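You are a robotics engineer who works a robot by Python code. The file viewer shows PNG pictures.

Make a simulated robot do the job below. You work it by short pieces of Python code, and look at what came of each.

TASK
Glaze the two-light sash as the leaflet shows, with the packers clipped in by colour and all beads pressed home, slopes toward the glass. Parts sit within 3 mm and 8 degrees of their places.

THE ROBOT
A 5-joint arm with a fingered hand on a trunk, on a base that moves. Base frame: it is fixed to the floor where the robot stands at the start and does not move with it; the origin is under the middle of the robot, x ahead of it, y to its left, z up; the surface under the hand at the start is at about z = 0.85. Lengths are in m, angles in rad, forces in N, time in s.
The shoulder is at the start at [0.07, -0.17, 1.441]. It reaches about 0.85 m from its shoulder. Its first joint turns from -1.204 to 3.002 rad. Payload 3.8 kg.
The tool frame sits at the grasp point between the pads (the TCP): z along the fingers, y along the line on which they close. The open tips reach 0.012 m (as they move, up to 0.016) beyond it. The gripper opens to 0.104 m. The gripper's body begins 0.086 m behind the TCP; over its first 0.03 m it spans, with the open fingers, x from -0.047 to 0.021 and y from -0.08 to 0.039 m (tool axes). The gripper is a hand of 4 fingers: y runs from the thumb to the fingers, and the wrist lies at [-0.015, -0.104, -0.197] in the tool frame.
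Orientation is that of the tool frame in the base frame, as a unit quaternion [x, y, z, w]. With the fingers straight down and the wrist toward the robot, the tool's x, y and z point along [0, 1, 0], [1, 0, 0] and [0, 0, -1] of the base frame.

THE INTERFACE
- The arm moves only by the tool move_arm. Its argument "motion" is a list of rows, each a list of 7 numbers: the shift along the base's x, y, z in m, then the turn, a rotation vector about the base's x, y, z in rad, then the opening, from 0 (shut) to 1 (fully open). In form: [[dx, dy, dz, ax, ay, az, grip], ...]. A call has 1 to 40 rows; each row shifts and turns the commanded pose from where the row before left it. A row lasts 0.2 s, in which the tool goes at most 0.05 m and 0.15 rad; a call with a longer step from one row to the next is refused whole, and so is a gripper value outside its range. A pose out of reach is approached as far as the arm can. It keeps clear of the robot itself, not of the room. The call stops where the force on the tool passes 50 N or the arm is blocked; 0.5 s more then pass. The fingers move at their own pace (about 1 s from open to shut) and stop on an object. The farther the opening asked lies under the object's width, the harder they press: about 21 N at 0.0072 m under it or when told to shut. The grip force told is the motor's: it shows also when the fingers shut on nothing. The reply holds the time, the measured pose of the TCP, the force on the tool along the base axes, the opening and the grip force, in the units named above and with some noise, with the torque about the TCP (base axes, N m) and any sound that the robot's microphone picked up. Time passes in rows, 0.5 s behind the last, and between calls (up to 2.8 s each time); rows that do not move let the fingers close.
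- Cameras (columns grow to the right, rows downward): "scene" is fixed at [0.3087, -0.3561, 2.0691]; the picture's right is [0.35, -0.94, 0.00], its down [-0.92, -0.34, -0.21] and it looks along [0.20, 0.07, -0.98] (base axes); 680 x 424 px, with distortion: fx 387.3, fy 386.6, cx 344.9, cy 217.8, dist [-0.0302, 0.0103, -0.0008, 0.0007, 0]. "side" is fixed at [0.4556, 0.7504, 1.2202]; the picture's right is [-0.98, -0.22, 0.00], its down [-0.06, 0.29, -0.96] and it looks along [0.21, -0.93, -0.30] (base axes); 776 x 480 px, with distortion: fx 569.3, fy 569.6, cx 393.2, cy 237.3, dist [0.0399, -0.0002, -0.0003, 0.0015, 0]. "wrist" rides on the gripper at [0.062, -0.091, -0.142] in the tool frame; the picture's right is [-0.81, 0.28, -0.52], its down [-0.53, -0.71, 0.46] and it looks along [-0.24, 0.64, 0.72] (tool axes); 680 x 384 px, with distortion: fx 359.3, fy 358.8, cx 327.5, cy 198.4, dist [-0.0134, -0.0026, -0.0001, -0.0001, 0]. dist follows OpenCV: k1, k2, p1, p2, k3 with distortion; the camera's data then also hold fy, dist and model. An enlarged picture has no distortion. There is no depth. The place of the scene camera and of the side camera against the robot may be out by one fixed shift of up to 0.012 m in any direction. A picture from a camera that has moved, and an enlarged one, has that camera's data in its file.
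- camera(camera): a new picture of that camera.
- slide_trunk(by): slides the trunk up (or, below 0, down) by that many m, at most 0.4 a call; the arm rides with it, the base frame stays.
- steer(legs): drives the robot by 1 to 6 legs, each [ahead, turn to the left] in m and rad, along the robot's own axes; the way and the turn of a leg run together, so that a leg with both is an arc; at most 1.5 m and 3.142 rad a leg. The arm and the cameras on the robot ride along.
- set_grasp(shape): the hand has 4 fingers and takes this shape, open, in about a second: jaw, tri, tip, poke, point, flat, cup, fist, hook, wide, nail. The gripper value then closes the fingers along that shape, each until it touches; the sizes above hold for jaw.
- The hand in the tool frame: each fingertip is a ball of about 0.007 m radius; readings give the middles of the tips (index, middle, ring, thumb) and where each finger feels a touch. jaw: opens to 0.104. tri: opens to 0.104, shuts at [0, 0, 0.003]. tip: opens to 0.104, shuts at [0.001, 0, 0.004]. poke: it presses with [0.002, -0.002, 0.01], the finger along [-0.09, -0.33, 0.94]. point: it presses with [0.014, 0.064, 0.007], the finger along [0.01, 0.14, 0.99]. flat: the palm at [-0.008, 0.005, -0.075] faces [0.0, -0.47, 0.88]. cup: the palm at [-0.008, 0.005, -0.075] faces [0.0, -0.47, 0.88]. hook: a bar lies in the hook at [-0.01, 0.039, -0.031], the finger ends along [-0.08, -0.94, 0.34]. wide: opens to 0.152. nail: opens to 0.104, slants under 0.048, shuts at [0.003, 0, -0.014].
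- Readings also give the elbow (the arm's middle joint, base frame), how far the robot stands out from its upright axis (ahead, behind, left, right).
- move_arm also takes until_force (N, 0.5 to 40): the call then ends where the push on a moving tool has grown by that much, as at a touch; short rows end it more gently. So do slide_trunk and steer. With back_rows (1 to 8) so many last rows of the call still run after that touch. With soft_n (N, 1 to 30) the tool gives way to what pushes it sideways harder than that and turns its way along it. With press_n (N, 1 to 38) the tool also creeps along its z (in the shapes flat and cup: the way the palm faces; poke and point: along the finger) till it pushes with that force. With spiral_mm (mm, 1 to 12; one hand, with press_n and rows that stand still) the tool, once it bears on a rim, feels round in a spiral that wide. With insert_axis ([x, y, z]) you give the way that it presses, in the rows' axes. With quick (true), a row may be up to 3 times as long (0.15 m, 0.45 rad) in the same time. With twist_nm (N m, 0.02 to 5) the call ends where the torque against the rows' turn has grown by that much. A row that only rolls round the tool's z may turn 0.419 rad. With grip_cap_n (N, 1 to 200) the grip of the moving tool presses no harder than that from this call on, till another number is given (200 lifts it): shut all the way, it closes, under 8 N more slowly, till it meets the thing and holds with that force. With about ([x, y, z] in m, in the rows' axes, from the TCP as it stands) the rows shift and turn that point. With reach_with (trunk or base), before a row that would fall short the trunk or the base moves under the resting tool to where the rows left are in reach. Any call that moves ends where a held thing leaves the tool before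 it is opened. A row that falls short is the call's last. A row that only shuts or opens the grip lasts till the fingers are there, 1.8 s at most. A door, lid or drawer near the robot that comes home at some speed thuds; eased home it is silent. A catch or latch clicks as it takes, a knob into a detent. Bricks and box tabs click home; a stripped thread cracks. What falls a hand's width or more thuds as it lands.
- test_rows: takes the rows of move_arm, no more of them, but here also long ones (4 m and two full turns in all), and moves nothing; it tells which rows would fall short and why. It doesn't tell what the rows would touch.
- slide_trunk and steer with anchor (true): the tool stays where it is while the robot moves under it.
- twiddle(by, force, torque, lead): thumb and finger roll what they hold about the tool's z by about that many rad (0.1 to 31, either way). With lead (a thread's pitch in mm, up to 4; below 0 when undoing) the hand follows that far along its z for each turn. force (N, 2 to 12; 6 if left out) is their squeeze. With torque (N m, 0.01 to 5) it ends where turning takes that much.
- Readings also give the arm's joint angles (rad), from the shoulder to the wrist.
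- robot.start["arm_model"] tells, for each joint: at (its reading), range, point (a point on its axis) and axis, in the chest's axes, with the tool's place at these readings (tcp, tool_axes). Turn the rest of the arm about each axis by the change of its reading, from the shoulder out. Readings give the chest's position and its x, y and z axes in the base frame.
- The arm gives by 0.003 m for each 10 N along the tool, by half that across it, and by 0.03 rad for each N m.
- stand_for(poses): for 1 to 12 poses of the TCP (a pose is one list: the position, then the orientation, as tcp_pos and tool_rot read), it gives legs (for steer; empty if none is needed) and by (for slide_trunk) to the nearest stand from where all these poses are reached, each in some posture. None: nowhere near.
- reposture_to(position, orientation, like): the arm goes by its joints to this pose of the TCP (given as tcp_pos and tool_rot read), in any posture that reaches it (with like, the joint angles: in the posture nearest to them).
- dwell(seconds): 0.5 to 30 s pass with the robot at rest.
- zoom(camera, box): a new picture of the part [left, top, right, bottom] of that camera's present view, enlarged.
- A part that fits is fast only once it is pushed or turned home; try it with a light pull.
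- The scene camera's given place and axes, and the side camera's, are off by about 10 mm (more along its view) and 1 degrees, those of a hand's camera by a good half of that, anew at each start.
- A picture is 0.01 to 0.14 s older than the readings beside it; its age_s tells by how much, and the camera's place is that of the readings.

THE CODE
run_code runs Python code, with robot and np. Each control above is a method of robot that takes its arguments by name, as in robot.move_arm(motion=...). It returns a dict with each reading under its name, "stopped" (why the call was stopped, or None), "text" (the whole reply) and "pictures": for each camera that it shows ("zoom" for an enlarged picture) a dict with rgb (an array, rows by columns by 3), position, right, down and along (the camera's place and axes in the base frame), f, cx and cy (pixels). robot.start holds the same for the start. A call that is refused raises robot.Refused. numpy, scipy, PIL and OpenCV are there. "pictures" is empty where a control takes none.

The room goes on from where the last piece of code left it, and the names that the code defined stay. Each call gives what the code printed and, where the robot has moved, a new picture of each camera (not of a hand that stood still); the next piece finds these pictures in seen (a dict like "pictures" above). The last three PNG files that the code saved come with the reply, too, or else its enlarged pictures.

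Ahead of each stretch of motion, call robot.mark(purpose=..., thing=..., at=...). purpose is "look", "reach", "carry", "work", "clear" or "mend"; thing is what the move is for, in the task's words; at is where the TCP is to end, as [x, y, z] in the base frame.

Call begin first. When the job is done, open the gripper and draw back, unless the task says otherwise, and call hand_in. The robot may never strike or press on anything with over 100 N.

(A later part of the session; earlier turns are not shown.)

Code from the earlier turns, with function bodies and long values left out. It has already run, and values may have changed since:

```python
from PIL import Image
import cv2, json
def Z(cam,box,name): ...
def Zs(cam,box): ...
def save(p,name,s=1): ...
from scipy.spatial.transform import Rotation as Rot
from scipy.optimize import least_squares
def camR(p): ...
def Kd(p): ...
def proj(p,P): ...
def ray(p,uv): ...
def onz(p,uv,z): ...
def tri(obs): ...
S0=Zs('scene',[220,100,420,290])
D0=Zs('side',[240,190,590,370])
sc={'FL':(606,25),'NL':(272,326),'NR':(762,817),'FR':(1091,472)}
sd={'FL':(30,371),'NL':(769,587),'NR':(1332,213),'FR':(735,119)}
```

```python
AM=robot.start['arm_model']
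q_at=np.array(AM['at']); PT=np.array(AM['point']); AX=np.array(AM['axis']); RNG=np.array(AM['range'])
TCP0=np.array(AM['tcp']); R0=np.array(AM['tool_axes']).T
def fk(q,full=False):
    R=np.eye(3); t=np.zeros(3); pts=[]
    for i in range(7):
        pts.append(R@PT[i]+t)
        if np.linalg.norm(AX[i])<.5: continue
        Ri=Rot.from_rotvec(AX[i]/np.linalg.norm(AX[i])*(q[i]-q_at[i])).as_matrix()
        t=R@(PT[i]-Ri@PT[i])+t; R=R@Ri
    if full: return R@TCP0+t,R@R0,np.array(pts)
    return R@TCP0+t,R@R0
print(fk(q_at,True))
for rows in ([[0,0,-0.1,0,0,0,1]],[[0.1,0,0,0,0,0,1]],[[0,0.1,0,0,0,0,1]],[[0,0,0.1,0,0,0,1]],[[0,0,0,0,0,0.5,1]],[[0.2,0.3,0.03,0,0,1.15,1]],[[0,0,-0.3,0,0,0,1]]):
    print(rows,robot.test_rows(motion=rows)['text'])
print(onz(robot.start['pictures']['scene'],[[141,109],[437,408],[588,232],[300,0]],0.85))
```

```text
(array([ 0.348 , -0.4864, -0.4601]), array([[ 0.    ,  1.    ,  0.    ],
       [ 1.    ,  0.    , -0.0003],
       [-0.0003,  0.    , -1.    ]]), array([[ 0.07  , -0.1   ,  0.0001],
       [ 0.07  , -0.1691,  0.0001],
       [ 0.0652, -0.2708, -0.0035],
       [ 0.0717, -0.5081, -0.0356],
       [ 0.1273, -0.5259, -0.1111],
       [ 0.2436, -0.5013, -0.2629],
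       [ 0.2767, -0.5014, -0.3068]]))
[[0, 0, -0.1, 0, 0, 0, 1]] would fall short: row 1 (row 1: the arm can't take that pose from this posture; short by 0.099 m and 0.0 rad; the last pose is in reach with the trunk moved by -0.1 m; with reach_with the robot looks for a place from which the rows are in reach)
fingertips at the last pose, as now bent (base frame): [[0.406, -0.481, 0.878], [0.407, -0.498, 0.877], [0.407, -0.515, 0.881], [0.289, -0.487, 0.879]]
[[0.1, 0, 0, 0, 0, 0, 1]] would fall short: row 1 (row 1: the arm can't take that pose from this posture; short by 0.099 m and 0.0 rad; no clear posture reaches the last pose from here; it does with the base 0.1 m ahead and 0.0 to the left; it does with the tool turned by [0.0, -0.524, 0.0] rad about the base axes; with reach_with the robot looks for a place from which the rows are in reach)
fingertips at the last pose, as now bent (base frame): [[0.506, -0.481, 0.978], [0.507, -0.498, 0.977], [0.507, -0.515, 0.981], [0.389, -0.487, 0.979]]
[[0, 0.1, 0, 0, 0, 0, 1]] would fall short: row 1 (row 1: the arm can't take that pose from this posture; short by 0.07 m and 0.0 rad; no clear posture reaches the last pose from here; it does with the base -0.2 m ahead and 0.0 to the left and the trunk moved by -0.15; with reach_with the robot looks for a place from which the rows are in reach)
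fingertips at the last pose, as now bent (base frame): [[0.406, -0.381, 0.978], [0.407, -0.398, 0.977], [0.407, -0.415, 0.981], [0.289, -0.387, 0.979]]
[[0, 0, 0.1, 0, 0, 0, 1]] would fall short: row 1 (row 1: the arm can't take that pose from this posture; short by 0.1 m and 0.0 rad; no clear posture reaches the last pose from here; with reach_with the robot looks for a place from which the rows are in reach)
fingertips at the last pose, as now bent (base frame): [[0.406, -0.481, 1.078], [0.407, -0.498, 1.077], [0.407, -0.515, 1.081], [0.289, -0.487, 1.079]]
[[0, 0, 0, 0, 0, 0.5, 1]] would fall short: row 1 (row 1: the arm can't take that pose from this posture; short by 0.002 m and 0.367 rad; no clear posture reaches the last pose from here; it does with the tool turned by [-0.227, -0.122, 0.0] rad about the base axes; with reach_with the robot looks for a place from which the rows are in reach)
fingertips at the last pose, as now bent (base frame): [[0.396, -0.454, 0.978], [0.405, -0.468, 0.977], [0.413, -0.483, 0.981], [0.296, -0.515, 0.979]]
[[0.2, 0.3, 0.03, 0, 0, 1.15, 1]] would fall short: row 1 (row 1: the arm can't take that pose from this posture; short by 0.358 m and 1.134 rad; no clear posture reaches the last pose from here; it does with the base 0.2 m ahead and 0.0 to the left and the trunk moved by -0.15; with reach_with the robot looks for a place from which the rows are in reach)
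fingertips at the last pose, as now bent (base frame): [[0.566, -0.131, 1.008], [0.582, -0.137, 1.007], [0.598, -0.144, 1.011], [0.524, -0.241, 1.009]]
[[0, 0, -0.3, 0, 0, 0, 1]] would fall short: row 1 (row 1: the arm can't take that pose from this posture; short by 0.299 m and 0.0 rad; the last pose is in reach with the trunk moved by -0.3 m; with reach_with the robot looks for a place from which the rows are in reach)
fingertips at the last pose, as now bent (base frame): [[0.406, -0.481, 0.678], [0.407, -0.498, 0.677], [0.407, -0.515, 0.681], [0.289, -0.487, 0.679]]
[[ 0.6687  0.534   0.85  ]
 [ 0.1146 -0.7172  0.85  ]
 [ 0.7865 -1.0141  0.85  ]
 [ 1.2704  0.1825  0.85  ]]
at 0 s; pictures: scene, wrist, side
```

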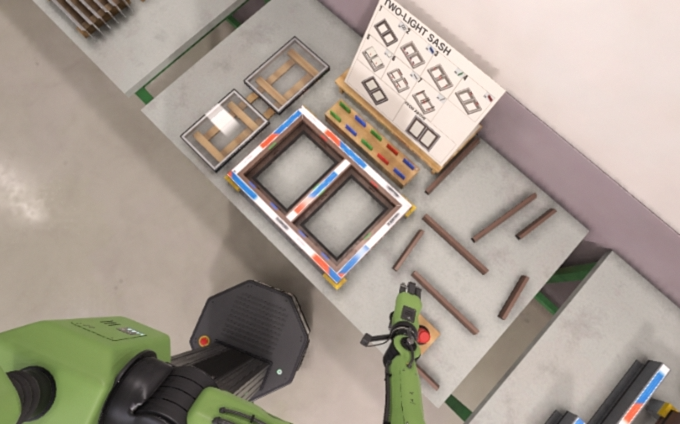

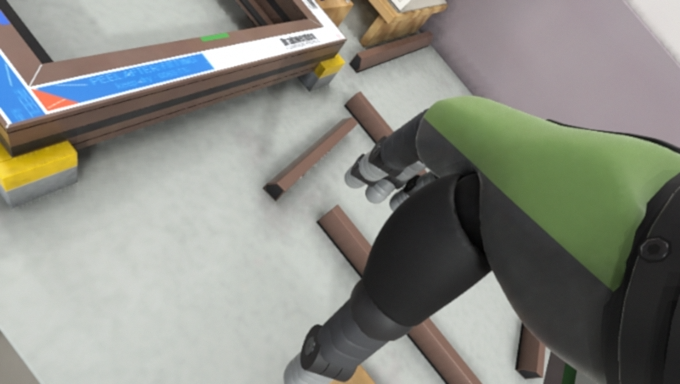

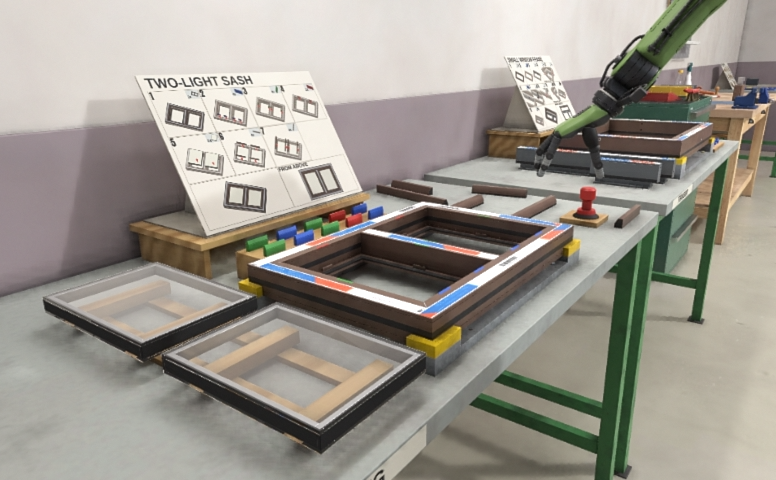

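```python
for rows in ([[0,0,-0.005,0,0,0,1]]*20,[[0,0,0.005,0,0,0,1]]*20,[[0.005,0,0,0,0,0,1]]*20,[[-0.005,0,0,0,0,0,1]]*20,[[0,0.005,0,0,0,0,1]]*20,[[0,0,0,0,0,0.02,1]]*20):
    r=robot.test_rows(motion=rows)
    print(rows[0],r['text'][:900]);print()
print({k:v for k,v in r.items() if k not in('pictures','text')})
```

```text
[0, 0, -0.005, 0, 0, 0, 1] would fall short: row 1, 2, 3, 4, 5, 6, 7, 8, 9, 10, 11, 12, 13, 14, 15, 16, 17, 18, 19, 20 (row 1: the arm can't take that pose from this posture; short by 0.004 m and 0.0 rad; the last pose is in reach with the trunk moved by -0.1 m; with reach_with the robot looks for a place from which the rows are in reach)
fingertips at the last pose, as now bent (base frame): [[0.406, -0.481, 0.878], [0.407, -0.498, 0.877], [0.407, -0.515, 0.881], [0.289, -0.487, 0.879]]

[0, 0, 0.005, 0, 0, 0, 1] would fall short: row 1, 2, 3, 4, 5, 6, 7, 8, 9, 10, 11, 12, 13, 14, 15, 16, 17, 18, 19, 20 (row 1: the arm can't take that pose from this posture; short by 0.005 m and 0.0 rad; no clear posture reaches the last pose from here; with reach_with the robot looks for a place from which the rows are in reach)
fingertips at the last pose, as now bent (base frame): [[0.406, -0.481, 1.078], [0.407, -0.498, 1.077], [0.407, -0.515, 1.081], [0.289, -0.487, 1.079]]

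[0.005, 0, 0, 0, 0, 0, 1] would fall short: row 1, 2, 3, 4, 5, 6, 7, 8, 9, 10, 11, 12, 13, 14, 15, 17, 18, 19, 20 (row 1: the arm can't take that pose from this posture; short by 0.004 m and 0.0 rad; no clear posture reaches the last pose from here; it does with the base 0.1 m ahead and 0.0 to the left; it does with the tool turned by [0.0, -0.524, 0.0] rad about the base axes; with reach_with the robot looks for a place from which the rows are in reach)
fingertips at the last pose, as now bent (base frame): [[0.506, -0.481, 0.978], [0.507, -0.498, 0.977], [0.507, -0.515, 0.981], [0.389, -0.487, 0.979]]

[-0.005, 0, 0, 0, 0, 0, 1] would fall short: row 1, 2, 3, 4, 5, 6, 7, 8, 9, 10, 11, 12, 13, 14, 15, 16, 17, 18, 19 (row 1: the arm can't take that pose from this posture; short by 0.004 m and 0.0 rad; no clear posture reaches the last pose from here; it does with the base -0.1 m ahead and 0.0 to the left; with reach_with the robot looks for a place from which the rows are in reach)
fingertips at the last pose, as now bent (base frame): [[0.306, -0.481, 0.978], [0.307, -0.498, 0.977], [0.307, -0.515, 0.981], [0.189, -0.487, 0.979]]

[0, 0.005, 0, 0, 0, 0, 1] would fall short: row 7, 11, 14, 17, 20 (row 7: the arm can't take that pose from this posture; short by 0.006 m and 0.0 rad; no clear posture reaches the last pose from here; it does with the base -0.2 m ahead and 0.0 to the left and the trunk moved by -0.15; with reach_with the robot looks for a place from which the rows are in reach)
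fingertips at the last pose, as now bent (base frame): [[0.406, -0.381, 0.978], [0.407, -0.398, 0.977], [0.407, -0.415, 0.981], [0.289, -0.387, 0.979]]

[0, 0, 0, 0, 0, 0.02, 1] every row is in reach
fingertips at the last pose, as now bent (base frame): [[0.399, -0.459, 0.978], [0.407, -0.474, 0.977], [0.413, -0.489, 0.981], [0.294, -0.51, 0.979]]

{'stopped': None, 'every row is in reach': '', 'fingertips at the last pose, as now bent (base frame)': [[0.399, -0.459, 0.978], [0.407, -0.474, 0.977], [0.413, -0.489, 0.981], [0.294, -0.51, 0.979]]}
at 0 s; pictures: scene, wrist, side
```

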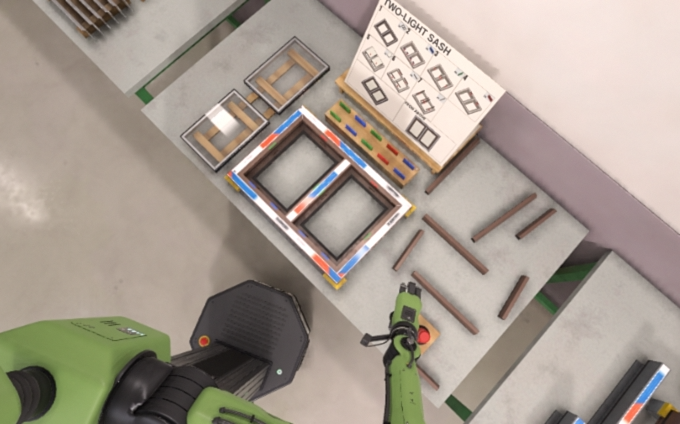

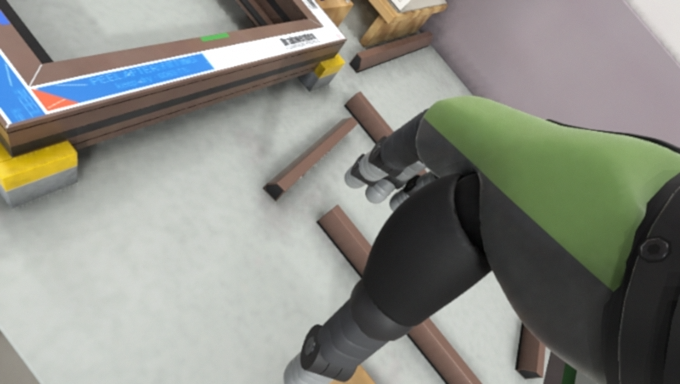

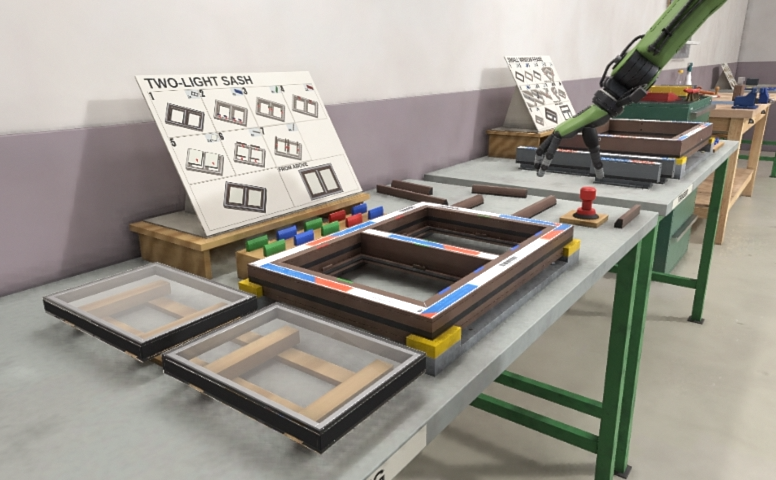

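```python
ACT=[0,1,3,5,6]
def Rz(a): return Rot.from_rotvec([0,0,a]).as_matrix()
def Rdown(psi):
    c,s=np.cos(psi),np.sin(psi)
    return np.array([[-s,c,0],[c,s,0],[0,0,-1.]]).T
def q7(q5):
    q=np.zeros(7); q[ACT]=q5; return q
def fkw(x,base):
    p,R=fk(q7(x[:5])); B=Rz(base[2])
    return B@p+np.array([base[0],base[1],x[5]]),B@R
def ik(p,R,base,x0):
    def f(x):
        pp,RR=fkw(x,base)
        return np.r_[pp-p,0.3*Rot.from_matrix(RR@R.T).as_rotvec(),1e-4*(x-x0)]
    lo=np.r_[RNG[ACT,0],0.55];hi=np.r_[RNG[ACT,1],1.487]
    s=least_squares(f,np.clip(x0,lo+1e-6,hi-1e-6),bounds=(lo,hi))
    return s.x,np.linalg.norm(s.fun[:6])
x=np.r_[q_at[ACT],1.4416]; p0=np.array([0.348,-0.4864,0.9815])
for a in np.arange(0,1.3,0.1):
    x,e=ik(p0,Rdown(a),(0,0,0),x); print(round(a,2),x,round(e,5))
for rows in ([[0,0,0,0,0,0.02,1]]*20+[[0,0,-0.005,0,0,0,1]]*20,[[0,0,0,0,0,0.02,1]]*20+[[0,0,0.005,0,0,0,1]]*20,[[0,0,0,0,0,0.04,1]]*40):
    r=robot.test_rows(motion=rows)
    print(rows[-1],r['text'][:900]);print()
```

```text
0.0 [-0.925   1.5115  1.6987 -0.1278  1.5117  1.4416] 0.0
0.1 [-0.9302  1.5254  1.6632 -0.0322  1.4455  1.44  ] 0.0
0.2 [-0.9378  1.5449  1.6286  0.0622  1.3844  1.4373] 0.0
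0.3 [-0.9471  1.5688  1.5948  0.1549  1.3268  1.4336] 0.0
0.4 [-0.9579  1.5961  1.5616  0.2459  1.2713  1.429 ] 0.0
0.5 [-0.9698  1.6259  1.529   0.335   1.2172  1.4237] 0.0
0.6 [-0.9828  1.6578  1.497   0.422   1.1635  1.4178] 0.0
0.7 [-0.9968  1.6914  1.4655  0.5066  1.1097  1.4115] 0.0
0.8 [-1.0121  1.7263  1.4344  0.5888  1.0554  1.4049] 0.0
0.9 [-1.0287  1.7624  1.4037  0.6681  1.      1.3983] 0.0
1.0 [-1.0469  1.7993  1.3735  0.7442  0.9432  1.3918] 0.0
1.1 [-1.0671  1.8369  1.3437  0.8168  0.8845  1.3857] 0.0
1.2 [-1.0895  1.8752  1.3142  0.8853  0.8237  1.3801] 0.0
[0, 0, -0.005, 0, 0, 0, 1] would fall short: row 21, 22, 23, 24, 25, 26, 27, 28, 29, 30, 31, 32, 33, 34, 35, 36, 37, 38, 39, 40 (row 21: the arm can't take that pose from this posture; short by 0.006 m and 0.0 rad; no clear posture reaches the last pose from here; with reach_with the robot looks for a place from which the rows are in reach)
fingertips at the last pose, as now bent (base frame): [[0.399, -0.459, 0.878], [0.407, -0.474, 0.877], [0.413, -0.489, 0.881], [0.294, -0.51, 0.879]]

[0, 0, 0.005, 0, 0, 0, 1] would fall short: row 21, 22, 23, 24, 25, 26, 27, 28, 29, 30, 31, 32, 33, 34, 35, 36, 37, 38, 39, 40 (row 21: the arm can't take that pose from this posture; short by 0.003 m and 0.0 rad; no clear posture reaches the last pose from here; with reach_with the robot looks for a place from which the rows are in reach)
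fingertips at the last pose, as now bent (base frame): [[0.399, -0.459, 1.078], [0.407, -0.474, 1.077], [0.413, -0.489, 1.081], [0.294, -0.51, 1.079]]

[0, 0, 0, 0, 0, 0.04, 1] every row is in reach
fingertips at the last pose, as now bent (base frame): [[0.34, -0.429, 0.978], [0.357, -0.427, 0.977], [0.374, -0.427, 0.981], [0.35, -0.546, 0.979]]
at 0 s; pictures: scene, wrist, side
```

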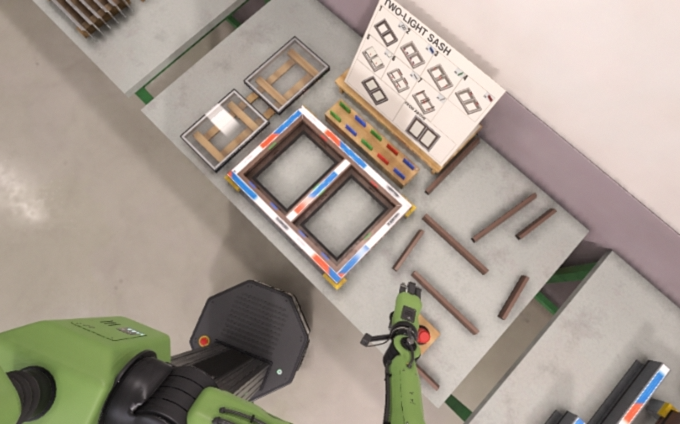

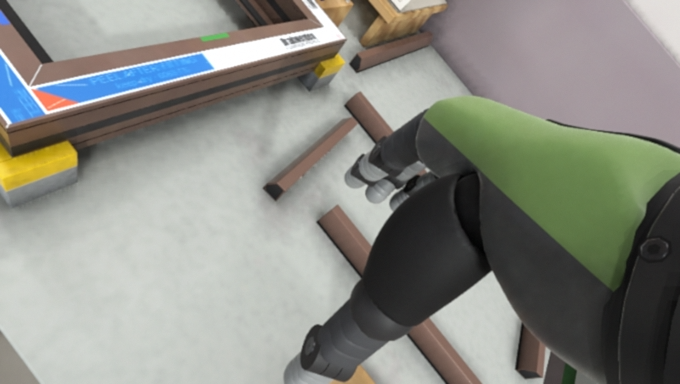

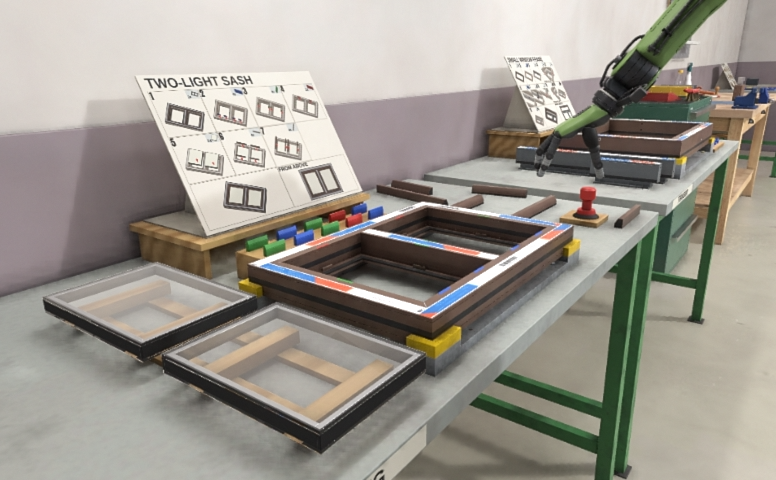

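```python
def T(rows,n=260):
    r=robot.test_rows(motion=[list(map(float,x)) for x in rows]); return r['text'].split('\nfingertips')[0][:n]
for d in (0.001,0.002,0.003,0.01,0.02,0.04):
    print(d,T([[0,0,-d,0,0,0,1]]*10))
print('yaw then down')
for a in (0.8,1.2,1.6):
  for d in (0.002,0.01):
    print(a,d,T([[0,0,0,0,0,a/20,1]]*20+[[0,0,-d,0,0,0,1]]*10))
print('tilt')
for ax in (3,4):
  for s in (1,-1):
    r=[0]*6+[1]; r[ax]=0.02*s
    print(ax,s,T([r]*20))
```

```text
0.001 would fall short: row 4, 8 (row 4: the arm can't take that pose from this posture; short by 0.003 m and 0.0 rad; no clear posture reaches the last pose from here; it does with the tool turned by [0.192, -0.192, 0.0] rad about the base axes; with reach_with the
0.002 would fall short: row 2, 4, 6, 8, 10 (row 2: the arm can't take that pose from this posture; short by 0.003 m and 0.0 rad; no clear posture reaches the last pose from here; it does with the tool turned by [-0.524, 0.0, 0.0] rad about the base axes; with reach_
0.003 would fall short: row 2, 4, 6, 8, 10 (row 2: the arm can't take that pose from this posture; short by 0.005 m and 0.0 rad; no clear posture reaches the last pose from here; with reach_with the robot looks for a place from which the rows are in reach)
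0.01 would fall short: row 1, 2, 3, 4, 5, 6, 7, 8, 9, 10 (row 1: the arm can't take that pose from this posture; short by 0.009 m and 0.0 rad; the last pose is in reach with the trunk moved by -0.1 m; with reach_with the robot looks for a place from which the rows 
0.02 would fall short: row 1, 2, 3, 4, 5, 6, 7, 8, 9, 10 (row 1: the arm can't take that pose from this posture; short by 0.019 m and 0.0 rad; the last pose is in reach with the trunk moved by -0.2 m; with reach_with the robot looks for a place from which the rows 
0.04 would fall short: row 1, 2, 3, 4, 5, 6, 7, 8, 9, 10 (row 1: the arm can't take that pose from this posture; short by 0.039 m and 0.0 rad; the last pose is in reach with the trunk moved by -0.4 m; with reach_with the robot looks for a place from which the rows 
yaw then down
0.8 0.002 would fall short: row 21, 23, 27, 29 (row 21: the arm can't take that pose from this posture; short by 0.004 m and 0.0 rad; no clear posture reaches the last pose from here; with reach_with the robot looks for a place from which the rows are in reach)
0.8 0.01 would fall short: row 21, 22, 23, 24, 25, 26, 27, 28, 29, 30 (row 21: the arm can't take that pose from this posture; short by 0.011 m and 0.0 rad; no clear posture reaches the last pose from here; with reach_with the robot looks for a place from which the row
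1.2 0.002 would fall short: row 3, 5, 7, 9, 11, 13, 15, 17, 22, 26, 28 (row 3: the arm can't take that pose from this posture; short by 0.002 m and 0.052 rad; no clear posture reaches the last pose from here; with reach_with the robot looks for a place from which the ro
1.2 0.01 would fall short: row 3, 5, 7, 9, 11, 13, 15, 17, 21, 22, 23, 24, 25, 26, 27, 28, 29, 30 (row 3: the arm can't take that pose from this posture; short by 0.002 m and 0.052 rad; no clear posture reaches the last pose from here; with reach_with the robot looks f
1.6 0.002 would fall short: row 3, 5, 8, 22, 25, 27, 29 (row 3: the arm can't take that pose from this posture; short by 0.002 m and 0.087 rad; no clear posture reaches the last pose from here; with reach_with the robot looks for a place from which the rows are in reach
1.6 0.01 would fall short: row 3, 5, 8, 21, 22, 23, 24, 25, 26, 27, 28, 29, 30 (row 3: the arm can't take that pose from this posture; short by 0.002 m and 0.087 rad; no clear posture reaches the last pose from here; with reach_with the robot looks for a place from whi
tilt
3 1 every row is in reach
3 -1 every row is in reach
4 1 would fall short: row 19 (row 19: joint 1 at its end (1 is at the shoulder); short by 0.001 m and 0.052 rad; no clear posture reaches the last pose from here; with reach_with the robot looks for a place from which the rows are in reach)
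4 -1 every row is in reach
at 0 s; pictures: scene, wrist, side
```

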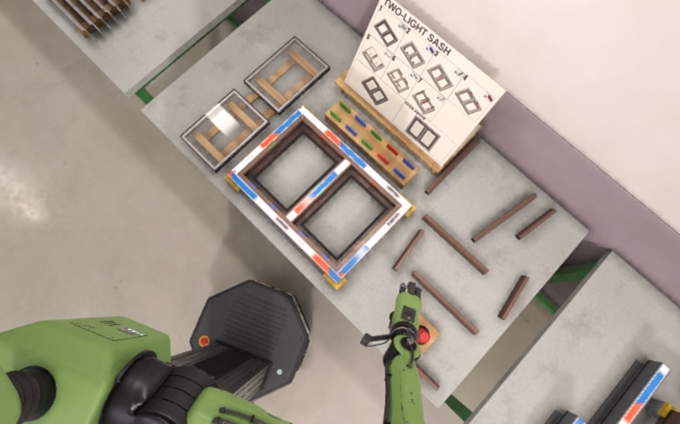

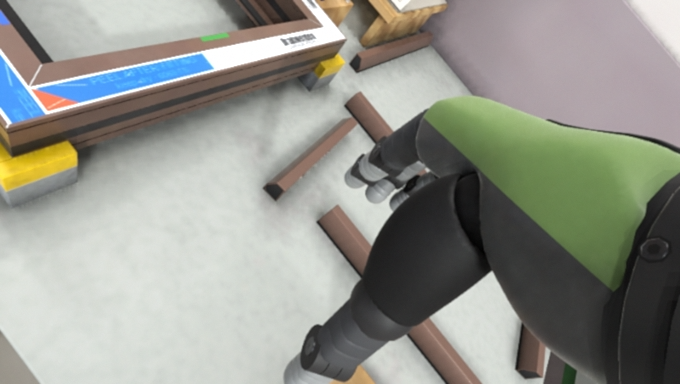

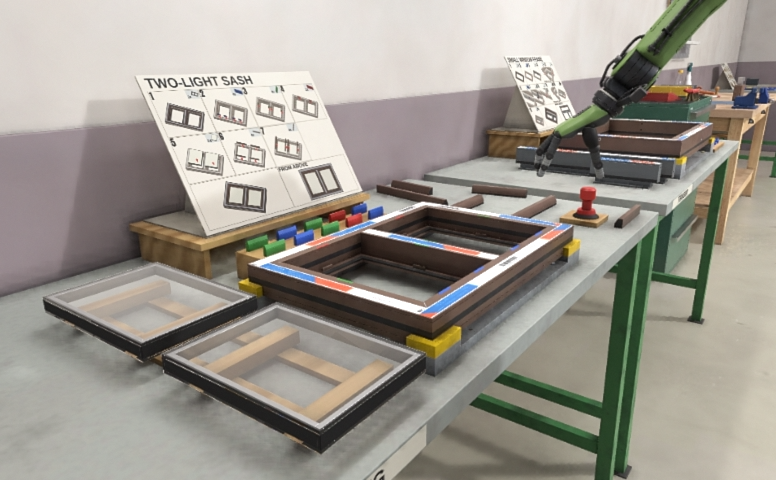

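```python
# joint-space path check
def rows_from_poses(poses,p0,R0_,g):
    rows=[];pp,RR=p0,R0_
    for i,(p,R) in enumerate(poses):
        gi=g[i] if hasattr(g,'__len__') else g
        rows.append([*(p-pp),*Rot.from_matrix(R@RR.T).as_rotvec(),gi]); pp,RR=p,R
    return [list(map(float,r)) for r in rows]
xa=np.r_[q_at[ACT],1.4416]; xb=np.array([-0.6,0.6,1.9,0.7,0.6,1.4416])
P=[fkw(xa+(xb-xa)*t,(0,0,0)) for t in np.linspace(0,1,16)]
print(P[-1]); print(T(rows_from_poses(P[1:],*P[0],1)))
# analytic-ish workspace: sample q1,q2,q4 -> solve q6,q7 for vertical tool
def fk_batch(Q):
    n=len(Q); R=np.tile(np.eye(3),(n,1,1)); t=np.zeros((n,3)); pts={}
    for k,i in enumerate(ACT):
        pts[i]=R@PT[i]+t
        Ri=Rot.from_rotvec(np.outer(Q[:,k]-q_at[i],AX[i]/np.linalg.norm(AX[i]))).as_matrix()
        t=np.einsum('nij,nj->ni',R,PT[i]-Ri@PT[i])+t; R=R@Ri
    return R@TCP0+t,R@R0,pts
rng=np.random.default_rng(0)
N=1500000
Q=rng.uniform(RNG[ACT,0],RNG[ACT,1],(N,5)); Q[:,4]=0
p,R,pts=fk_batch(Q)
htool=R0.T@AX[6]; print(htool)
h=R@htool
m=np.abs(h[:,2]+0.7986)<0.01
Q=Q[m];h=h[m];R=R[m]
# choose roll so tool z is down
z=R[:,:,2]; d=np.array([0,0,-1.])
zp=z-h*np.sum(z*h,1)[:,None]; dp=d-h*(h@d)[:,None]
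Q[:,4]=np.arctan2(np.sum(np.cross(zp,dp)*h,1),np.sum(zp*dp,1))
p,R,pts=fk_batch(Q); psi=np.arctan2(R[:,1,1],R[:,0,1])
ok=np.abs(Q[:,4])<3
WS=dict(Q=Q[ok],p=p[ok],psi=psi[ok]); print(ok.sum(),R[:,2,2].max())
try:
    import matplotlib; print('mpl')
except Exception as e: print(e)
```

```text
(array([ 0.3763, -0.1977,  1.1123]), array([[-0.5269,  0.3322,  0.7823],
       [ 0.8455,  0.1112,  0.5223],
       [ 0.0866,  0.9366, -0.3395]]))
every row is in reach
[-0.0001  0.6018  0.7986]
12023 -0.999858872942748
No module named 'matplotlib'
at 0 s; pictures: scene, wrist, side
```

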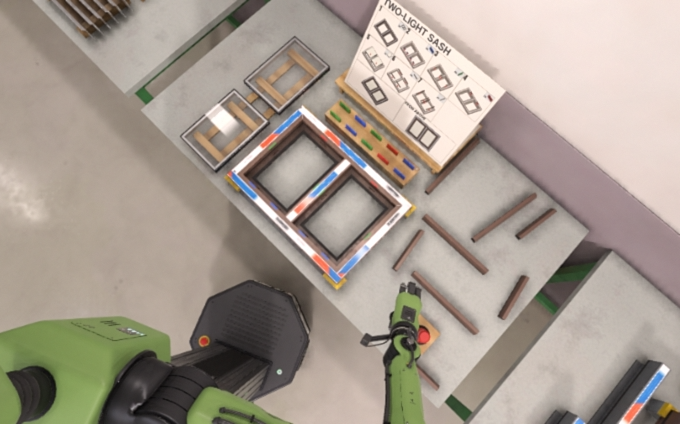

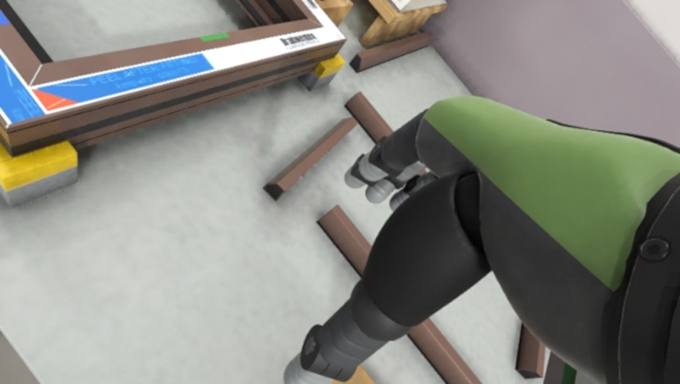

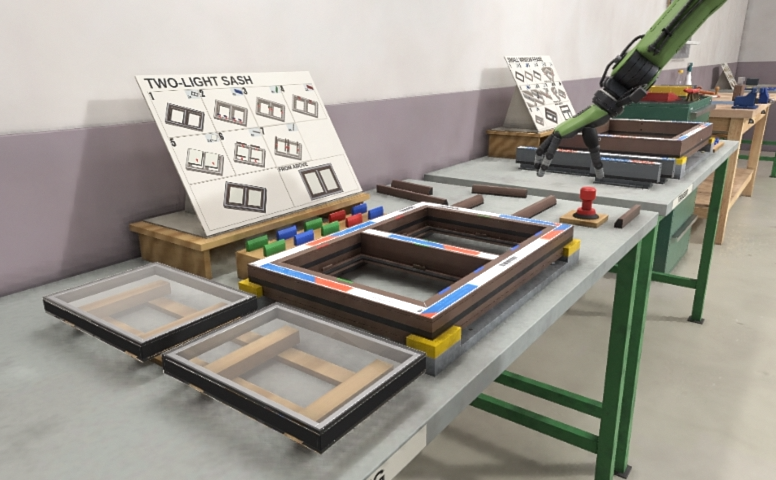

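```python
N=1200000
Q=rng.uniform(RNG[ACT,0],RNG[ACT,1],(N,5)); Q[:,4]=0; Q[:,3]=0
_,Ra,_=fk_batch(Q); Q[:,3]=np.pi/2; _,Rb,_=fk_batch(Q)
A=(Ra@htool)[:,2];B=(Rb@htool)[:,2]; M=np.hypot(A,B); m=M>0.7986
Q=Q[m];A=A[m];B=B[m];M=M[m]
ph=np.arctan2(B,A); dd=np.arccos(-0.7986/M)
Q1=Q.copy();Q2=Q.copy();Q1[:,3]=ph+dd;Q2[:,3]=ph-dd
Q=np.r_[Q1,Q2];Q[:,3]=(Q[:,3]+np.pi)%(2*np.pi)-np.pi; Q=Q[np.abs(Q[:,3])<1.95]
p,R,pts=fk_batch(Q);h=R@htool;z=R[:,:,2];d=np.array([0,0,-1.])
zp=z-h*np.sum(z*h,1)[:,None]; dp=d-h*(h@d)[:,None]
Q[:,4]=np.arctan2(np.sum(np.cross(zp,dp)*h,1),np.sum(zp*dp,1))
p,R,pts=fk_batch(Q); psi=np.arctan2(R[:,1,1],R[:,0,1])
ok=(np.abs(Q[:,4])<2.95)&(p[:,2]<-0.1)&(p[:,2]>-0.56)&(pts[3][:,2]>p[:,2]+0.15)
WS=dict(Q=Q[ok],p=p[ok],psi=psi[ok]); print(ok.sum())
tiles=[]
for a in (-90,-60,-30,-15,0,15,30,45,60,90,120,150):
    im=np.full((330,400,3),255,np.uint8)
    def px(x,y): return (int(170-y*300),int(280-x*300))
    for g in np.arange(-0.8,0.91,0.1):
        cv2.line(im,px(g,-1),px(g,1),(220,220,220));cv2.line(im,px(-1,g),px(1,g),(220,220,220))
    m=np.abs(np.degrees(WS['psi'])-a)<2
    pp=WS['p'][m]
    col=cv2.applyColorMap(np.clip((-pp[:,2]-0.1)/0.46*255,0,255).astype(np.uint8)[:,None],cv2.COLORMAP_JET)[:,0,::-1]
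    for q,c in zip(pp,col): cv2.circle(im,px(q[0],q[1]),1,tuple(map(int,c)),-1)
    cv2.circle(im,px(0,0),5,(0,0,0),-1);cv2.circle(im,px(0.07,-0.17),4,(0,0,0),1)
    cv2.line(im,px(.5,-1),px(.5,1),(0,0,0));cv2.putText(im,str(a),(5,20),0,0.7,(0,0,0),2)
    tiles.append(im)
save(np.vstack([np.hstack(tiles[i:i+4]) for i in (0,4,8)]),'a.png')
save(Zs('scene',[0,250,330,424]),'b.png',2)
```

```text
225736
at 0 s; pictures: a.png, b.png
```

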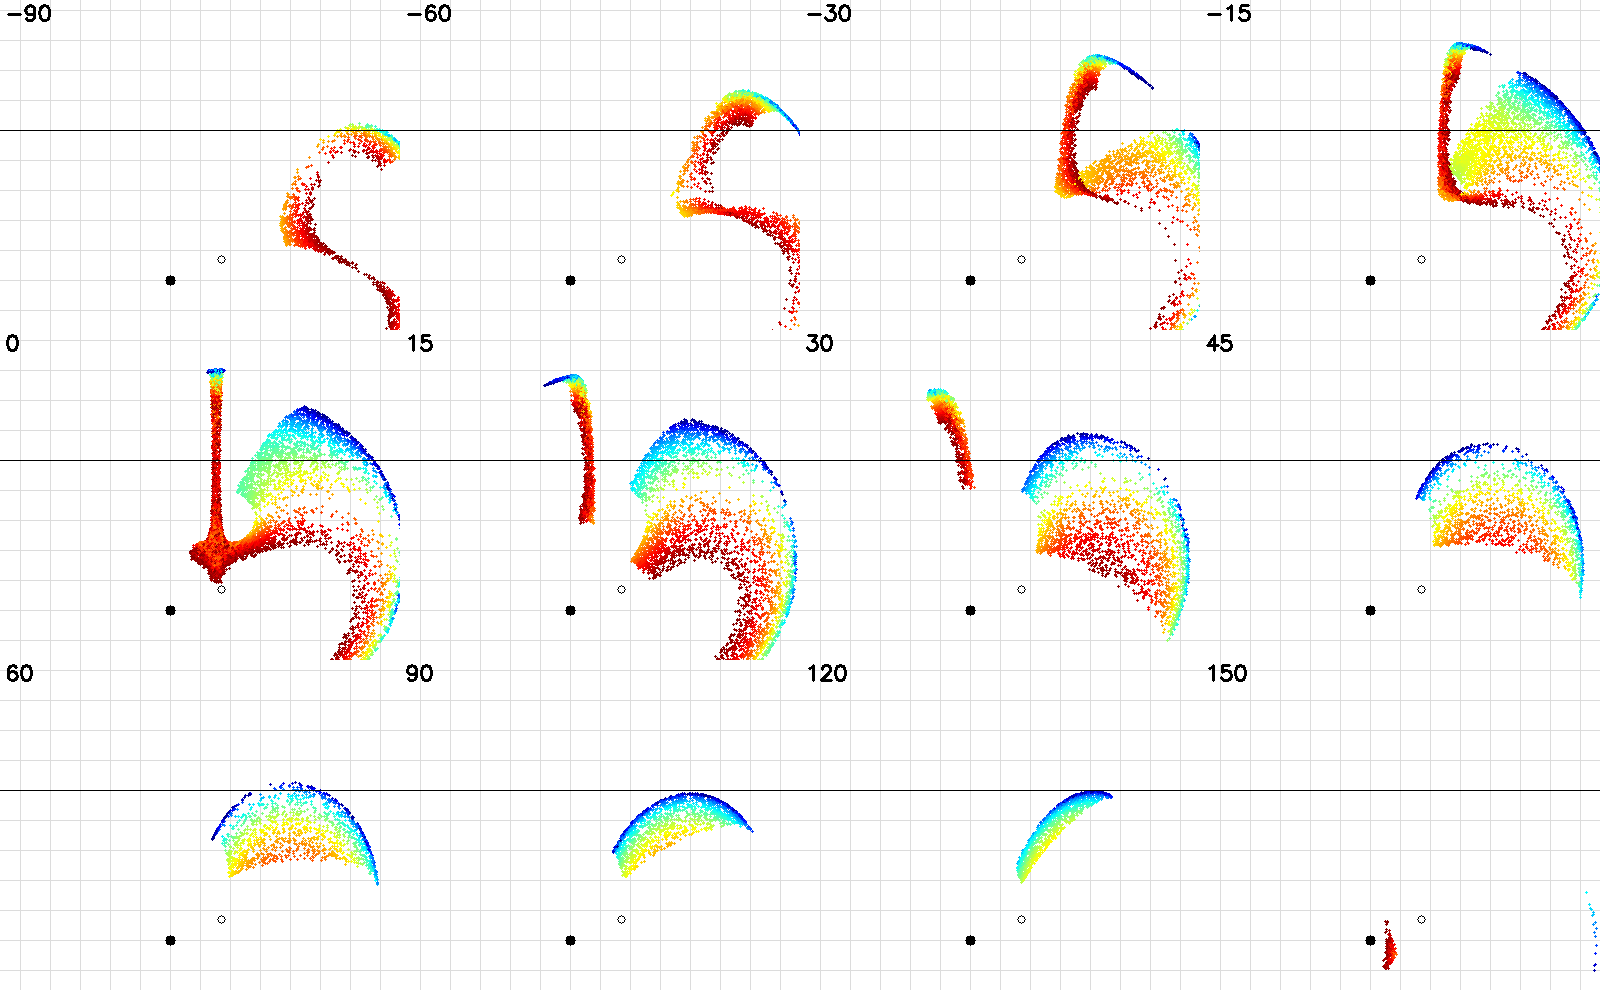

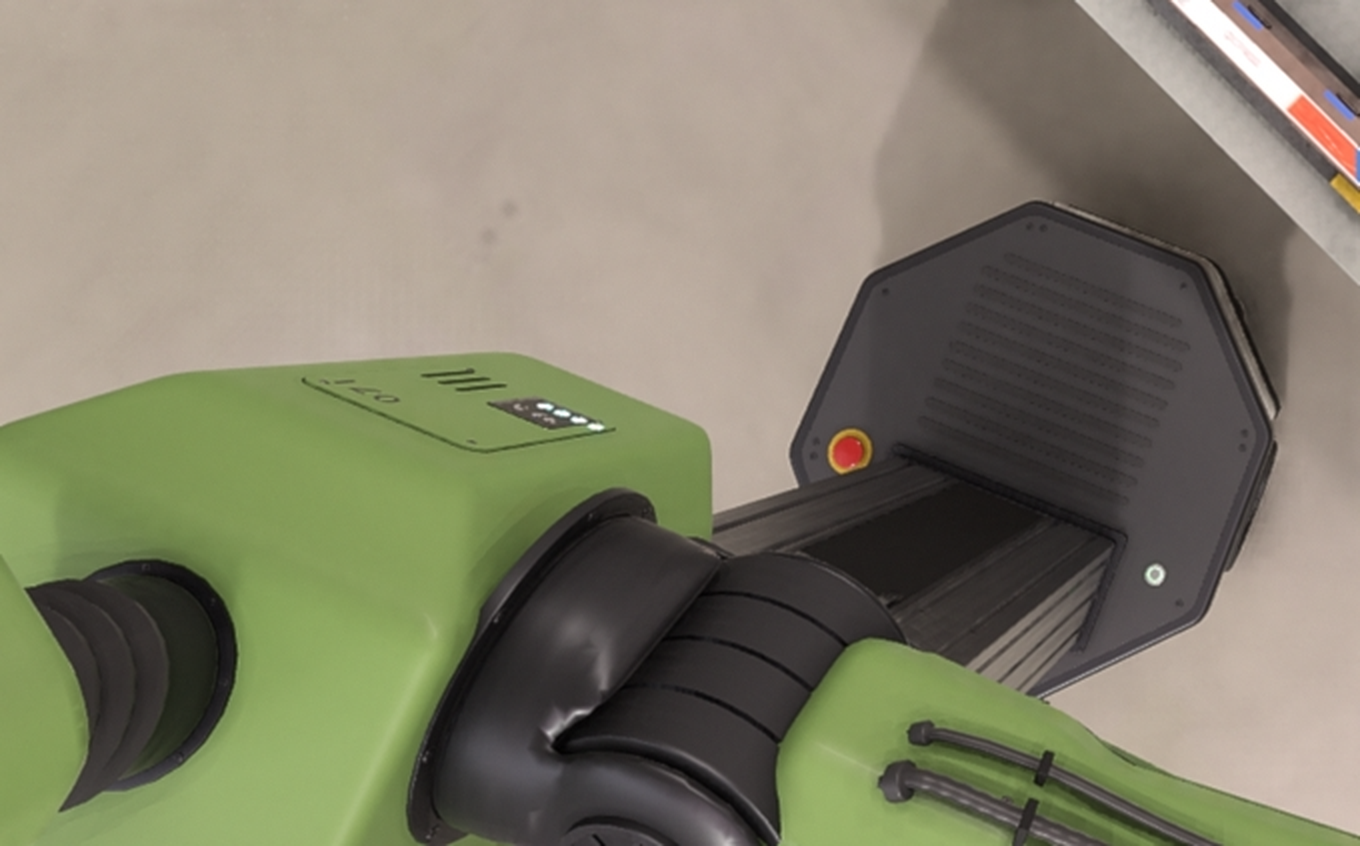

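```python
import os,glob,time
SZ={'scene':(680,424),'side':(776,480),'wrist':(680,384)}
def clean():
    for f in glob.glob('*_zoom.png')+glob.glob('*.png'):
        pass
def mosaic(cam,box,s=6,rep=1):
    W,H=SZ[cam]; base=robot.start['pictures'][cam]
    tw,th=W/s,H/s
    l,t,r,b=box
    nx=max(1,int(np.ceil((r-l)/(tw*0.9))));ny=max(1,int(np.ceil((b-t)/(th*0.9))))
    xs=np.linspace(l+tw*.45,r-tw*.45,nx) if nx>1 else [(l+r)/2]; ys=np.linspace(t+th*.45,b-th*.45,ny) if ny>1 else [(t+b)/2]
    f=base['f']*s; cx=(base['cx']-l)*s; cy=(base['cy']-t)*s
    ow,oh=int((r-l)*s),int((b-t)*s)
    acc=np.zeros((oh,ow,3),np.float32);wt=np.zeros((oh,ow),np.float32)
    for x in xs:
        for y in ys:
            x=min(max(x,tw/2),W-tw/2);y=min(max(y,th/2),H-th/2)
            for _ in range(rep):
                p=Zs(cam,[int(round(x-tw/2)),int(round(y-th/2)),int(round(x+tw/2)),int(round(y+th/2))])
                k=f/p['f']; M=np.array([[k,0,cx-k*p['cx']],[0,k,cy-k*p['cy']]])
                im=p['rgb'].astype(np.float32); hh,ww=im.shape[:2]
                w=np.minimum.outer(np.minimum(np.arange(hh),np.arange(hh)[::-1]),np.minimum(np.arange(ww),np.arange(ww)[::-1])).clip(0,20).astype(np.float32)
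                wi=cv2.warpAffine(w,M,(ow,oh)); acc+=cv2.warpAffine(im,M,(ow,oh),flags=cv2.INTER_CUBIC)*wi[...,None]; wt+=wi
    out={k:p[k] for k in('position','right','down','along')}
    out.update(rgb=(acc/np.maximum(wt,1e-6)[...,None]).clip(0,255).astype(np.uint8),f=f,cx=cx,cy=cy,cam=cam)
    return out
t0=time.time()
MS=mosaic('scene',[130,10,600,420]); print(time.time()-t0)
MD=mosaic('side',[30,160,670,460]); print(time.time()-t0)
print(MS['rgb'].shape,MD['rgb'].shape)
def view(p,box,name,s=1.0,gam=1.0,step=None,pts=None):
    l,t,r,b=[int(v) for v in box]; im=p['rgb'] if isinstance(p,dict) else p
    M=np.array([[s,0,-(l-.5)*s-.5],[0,s,-(t-.5)*s-.5]])
    c=cv2.warpAffine(im,M,(int((r-l)*s),int((b-t)*s)),flags=cv2.INTER_CUBIC)
    c=(255*(c/255.)**gam).astype(np.uint8).copy()
    if step:
        for x in range((l//step+1)*step,r,step):
            X=int(round((x-l+.5)*s-.5)); cv2.line(c,(X,0),(X,8),(255,255,0));cv2.putText(c,str(x),(X+2,18),0,.4,(255,255,0),1)
        for y in range((t//step+1)*step,b,step):
            Y=int(round((y-t+.5)*s-.5)); cv2.line(c,(0,Y),(8,Y),(255,255,0));cv2.putText(c,str(y),(10,Y+4),0,.4,(255,255,0),1)
    if pts is not None:
        for q in np.atleast_2d(pts):
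            X,Y=(q[0]-l+.5)*s-.5,(q[1]-t+.5)*s-.5
            if abs(X)<1e4 and abs(Y)<1e4: cv2.circle(c,(int(round(X*8)),int(round(Y*8))),20,(255,0,255),1,cv2.LINE_AA,3)
    if name: Image.fromarray(c).save(name)
    return c
view(MS,[520,460,1820,1740],'a.png',1,0.8)
view(MD,[1150,200,2350,1100],'b.png',1,0.8)
view(MD,[2150,200,3400,1300],'c.png',1,0.8)
```

```text
64.05865740776062
126.4571967124939
(2460, 2820, 3) (1800, 3840, 3)
at 0 s; pictures: a.png, b.png, c.png
```

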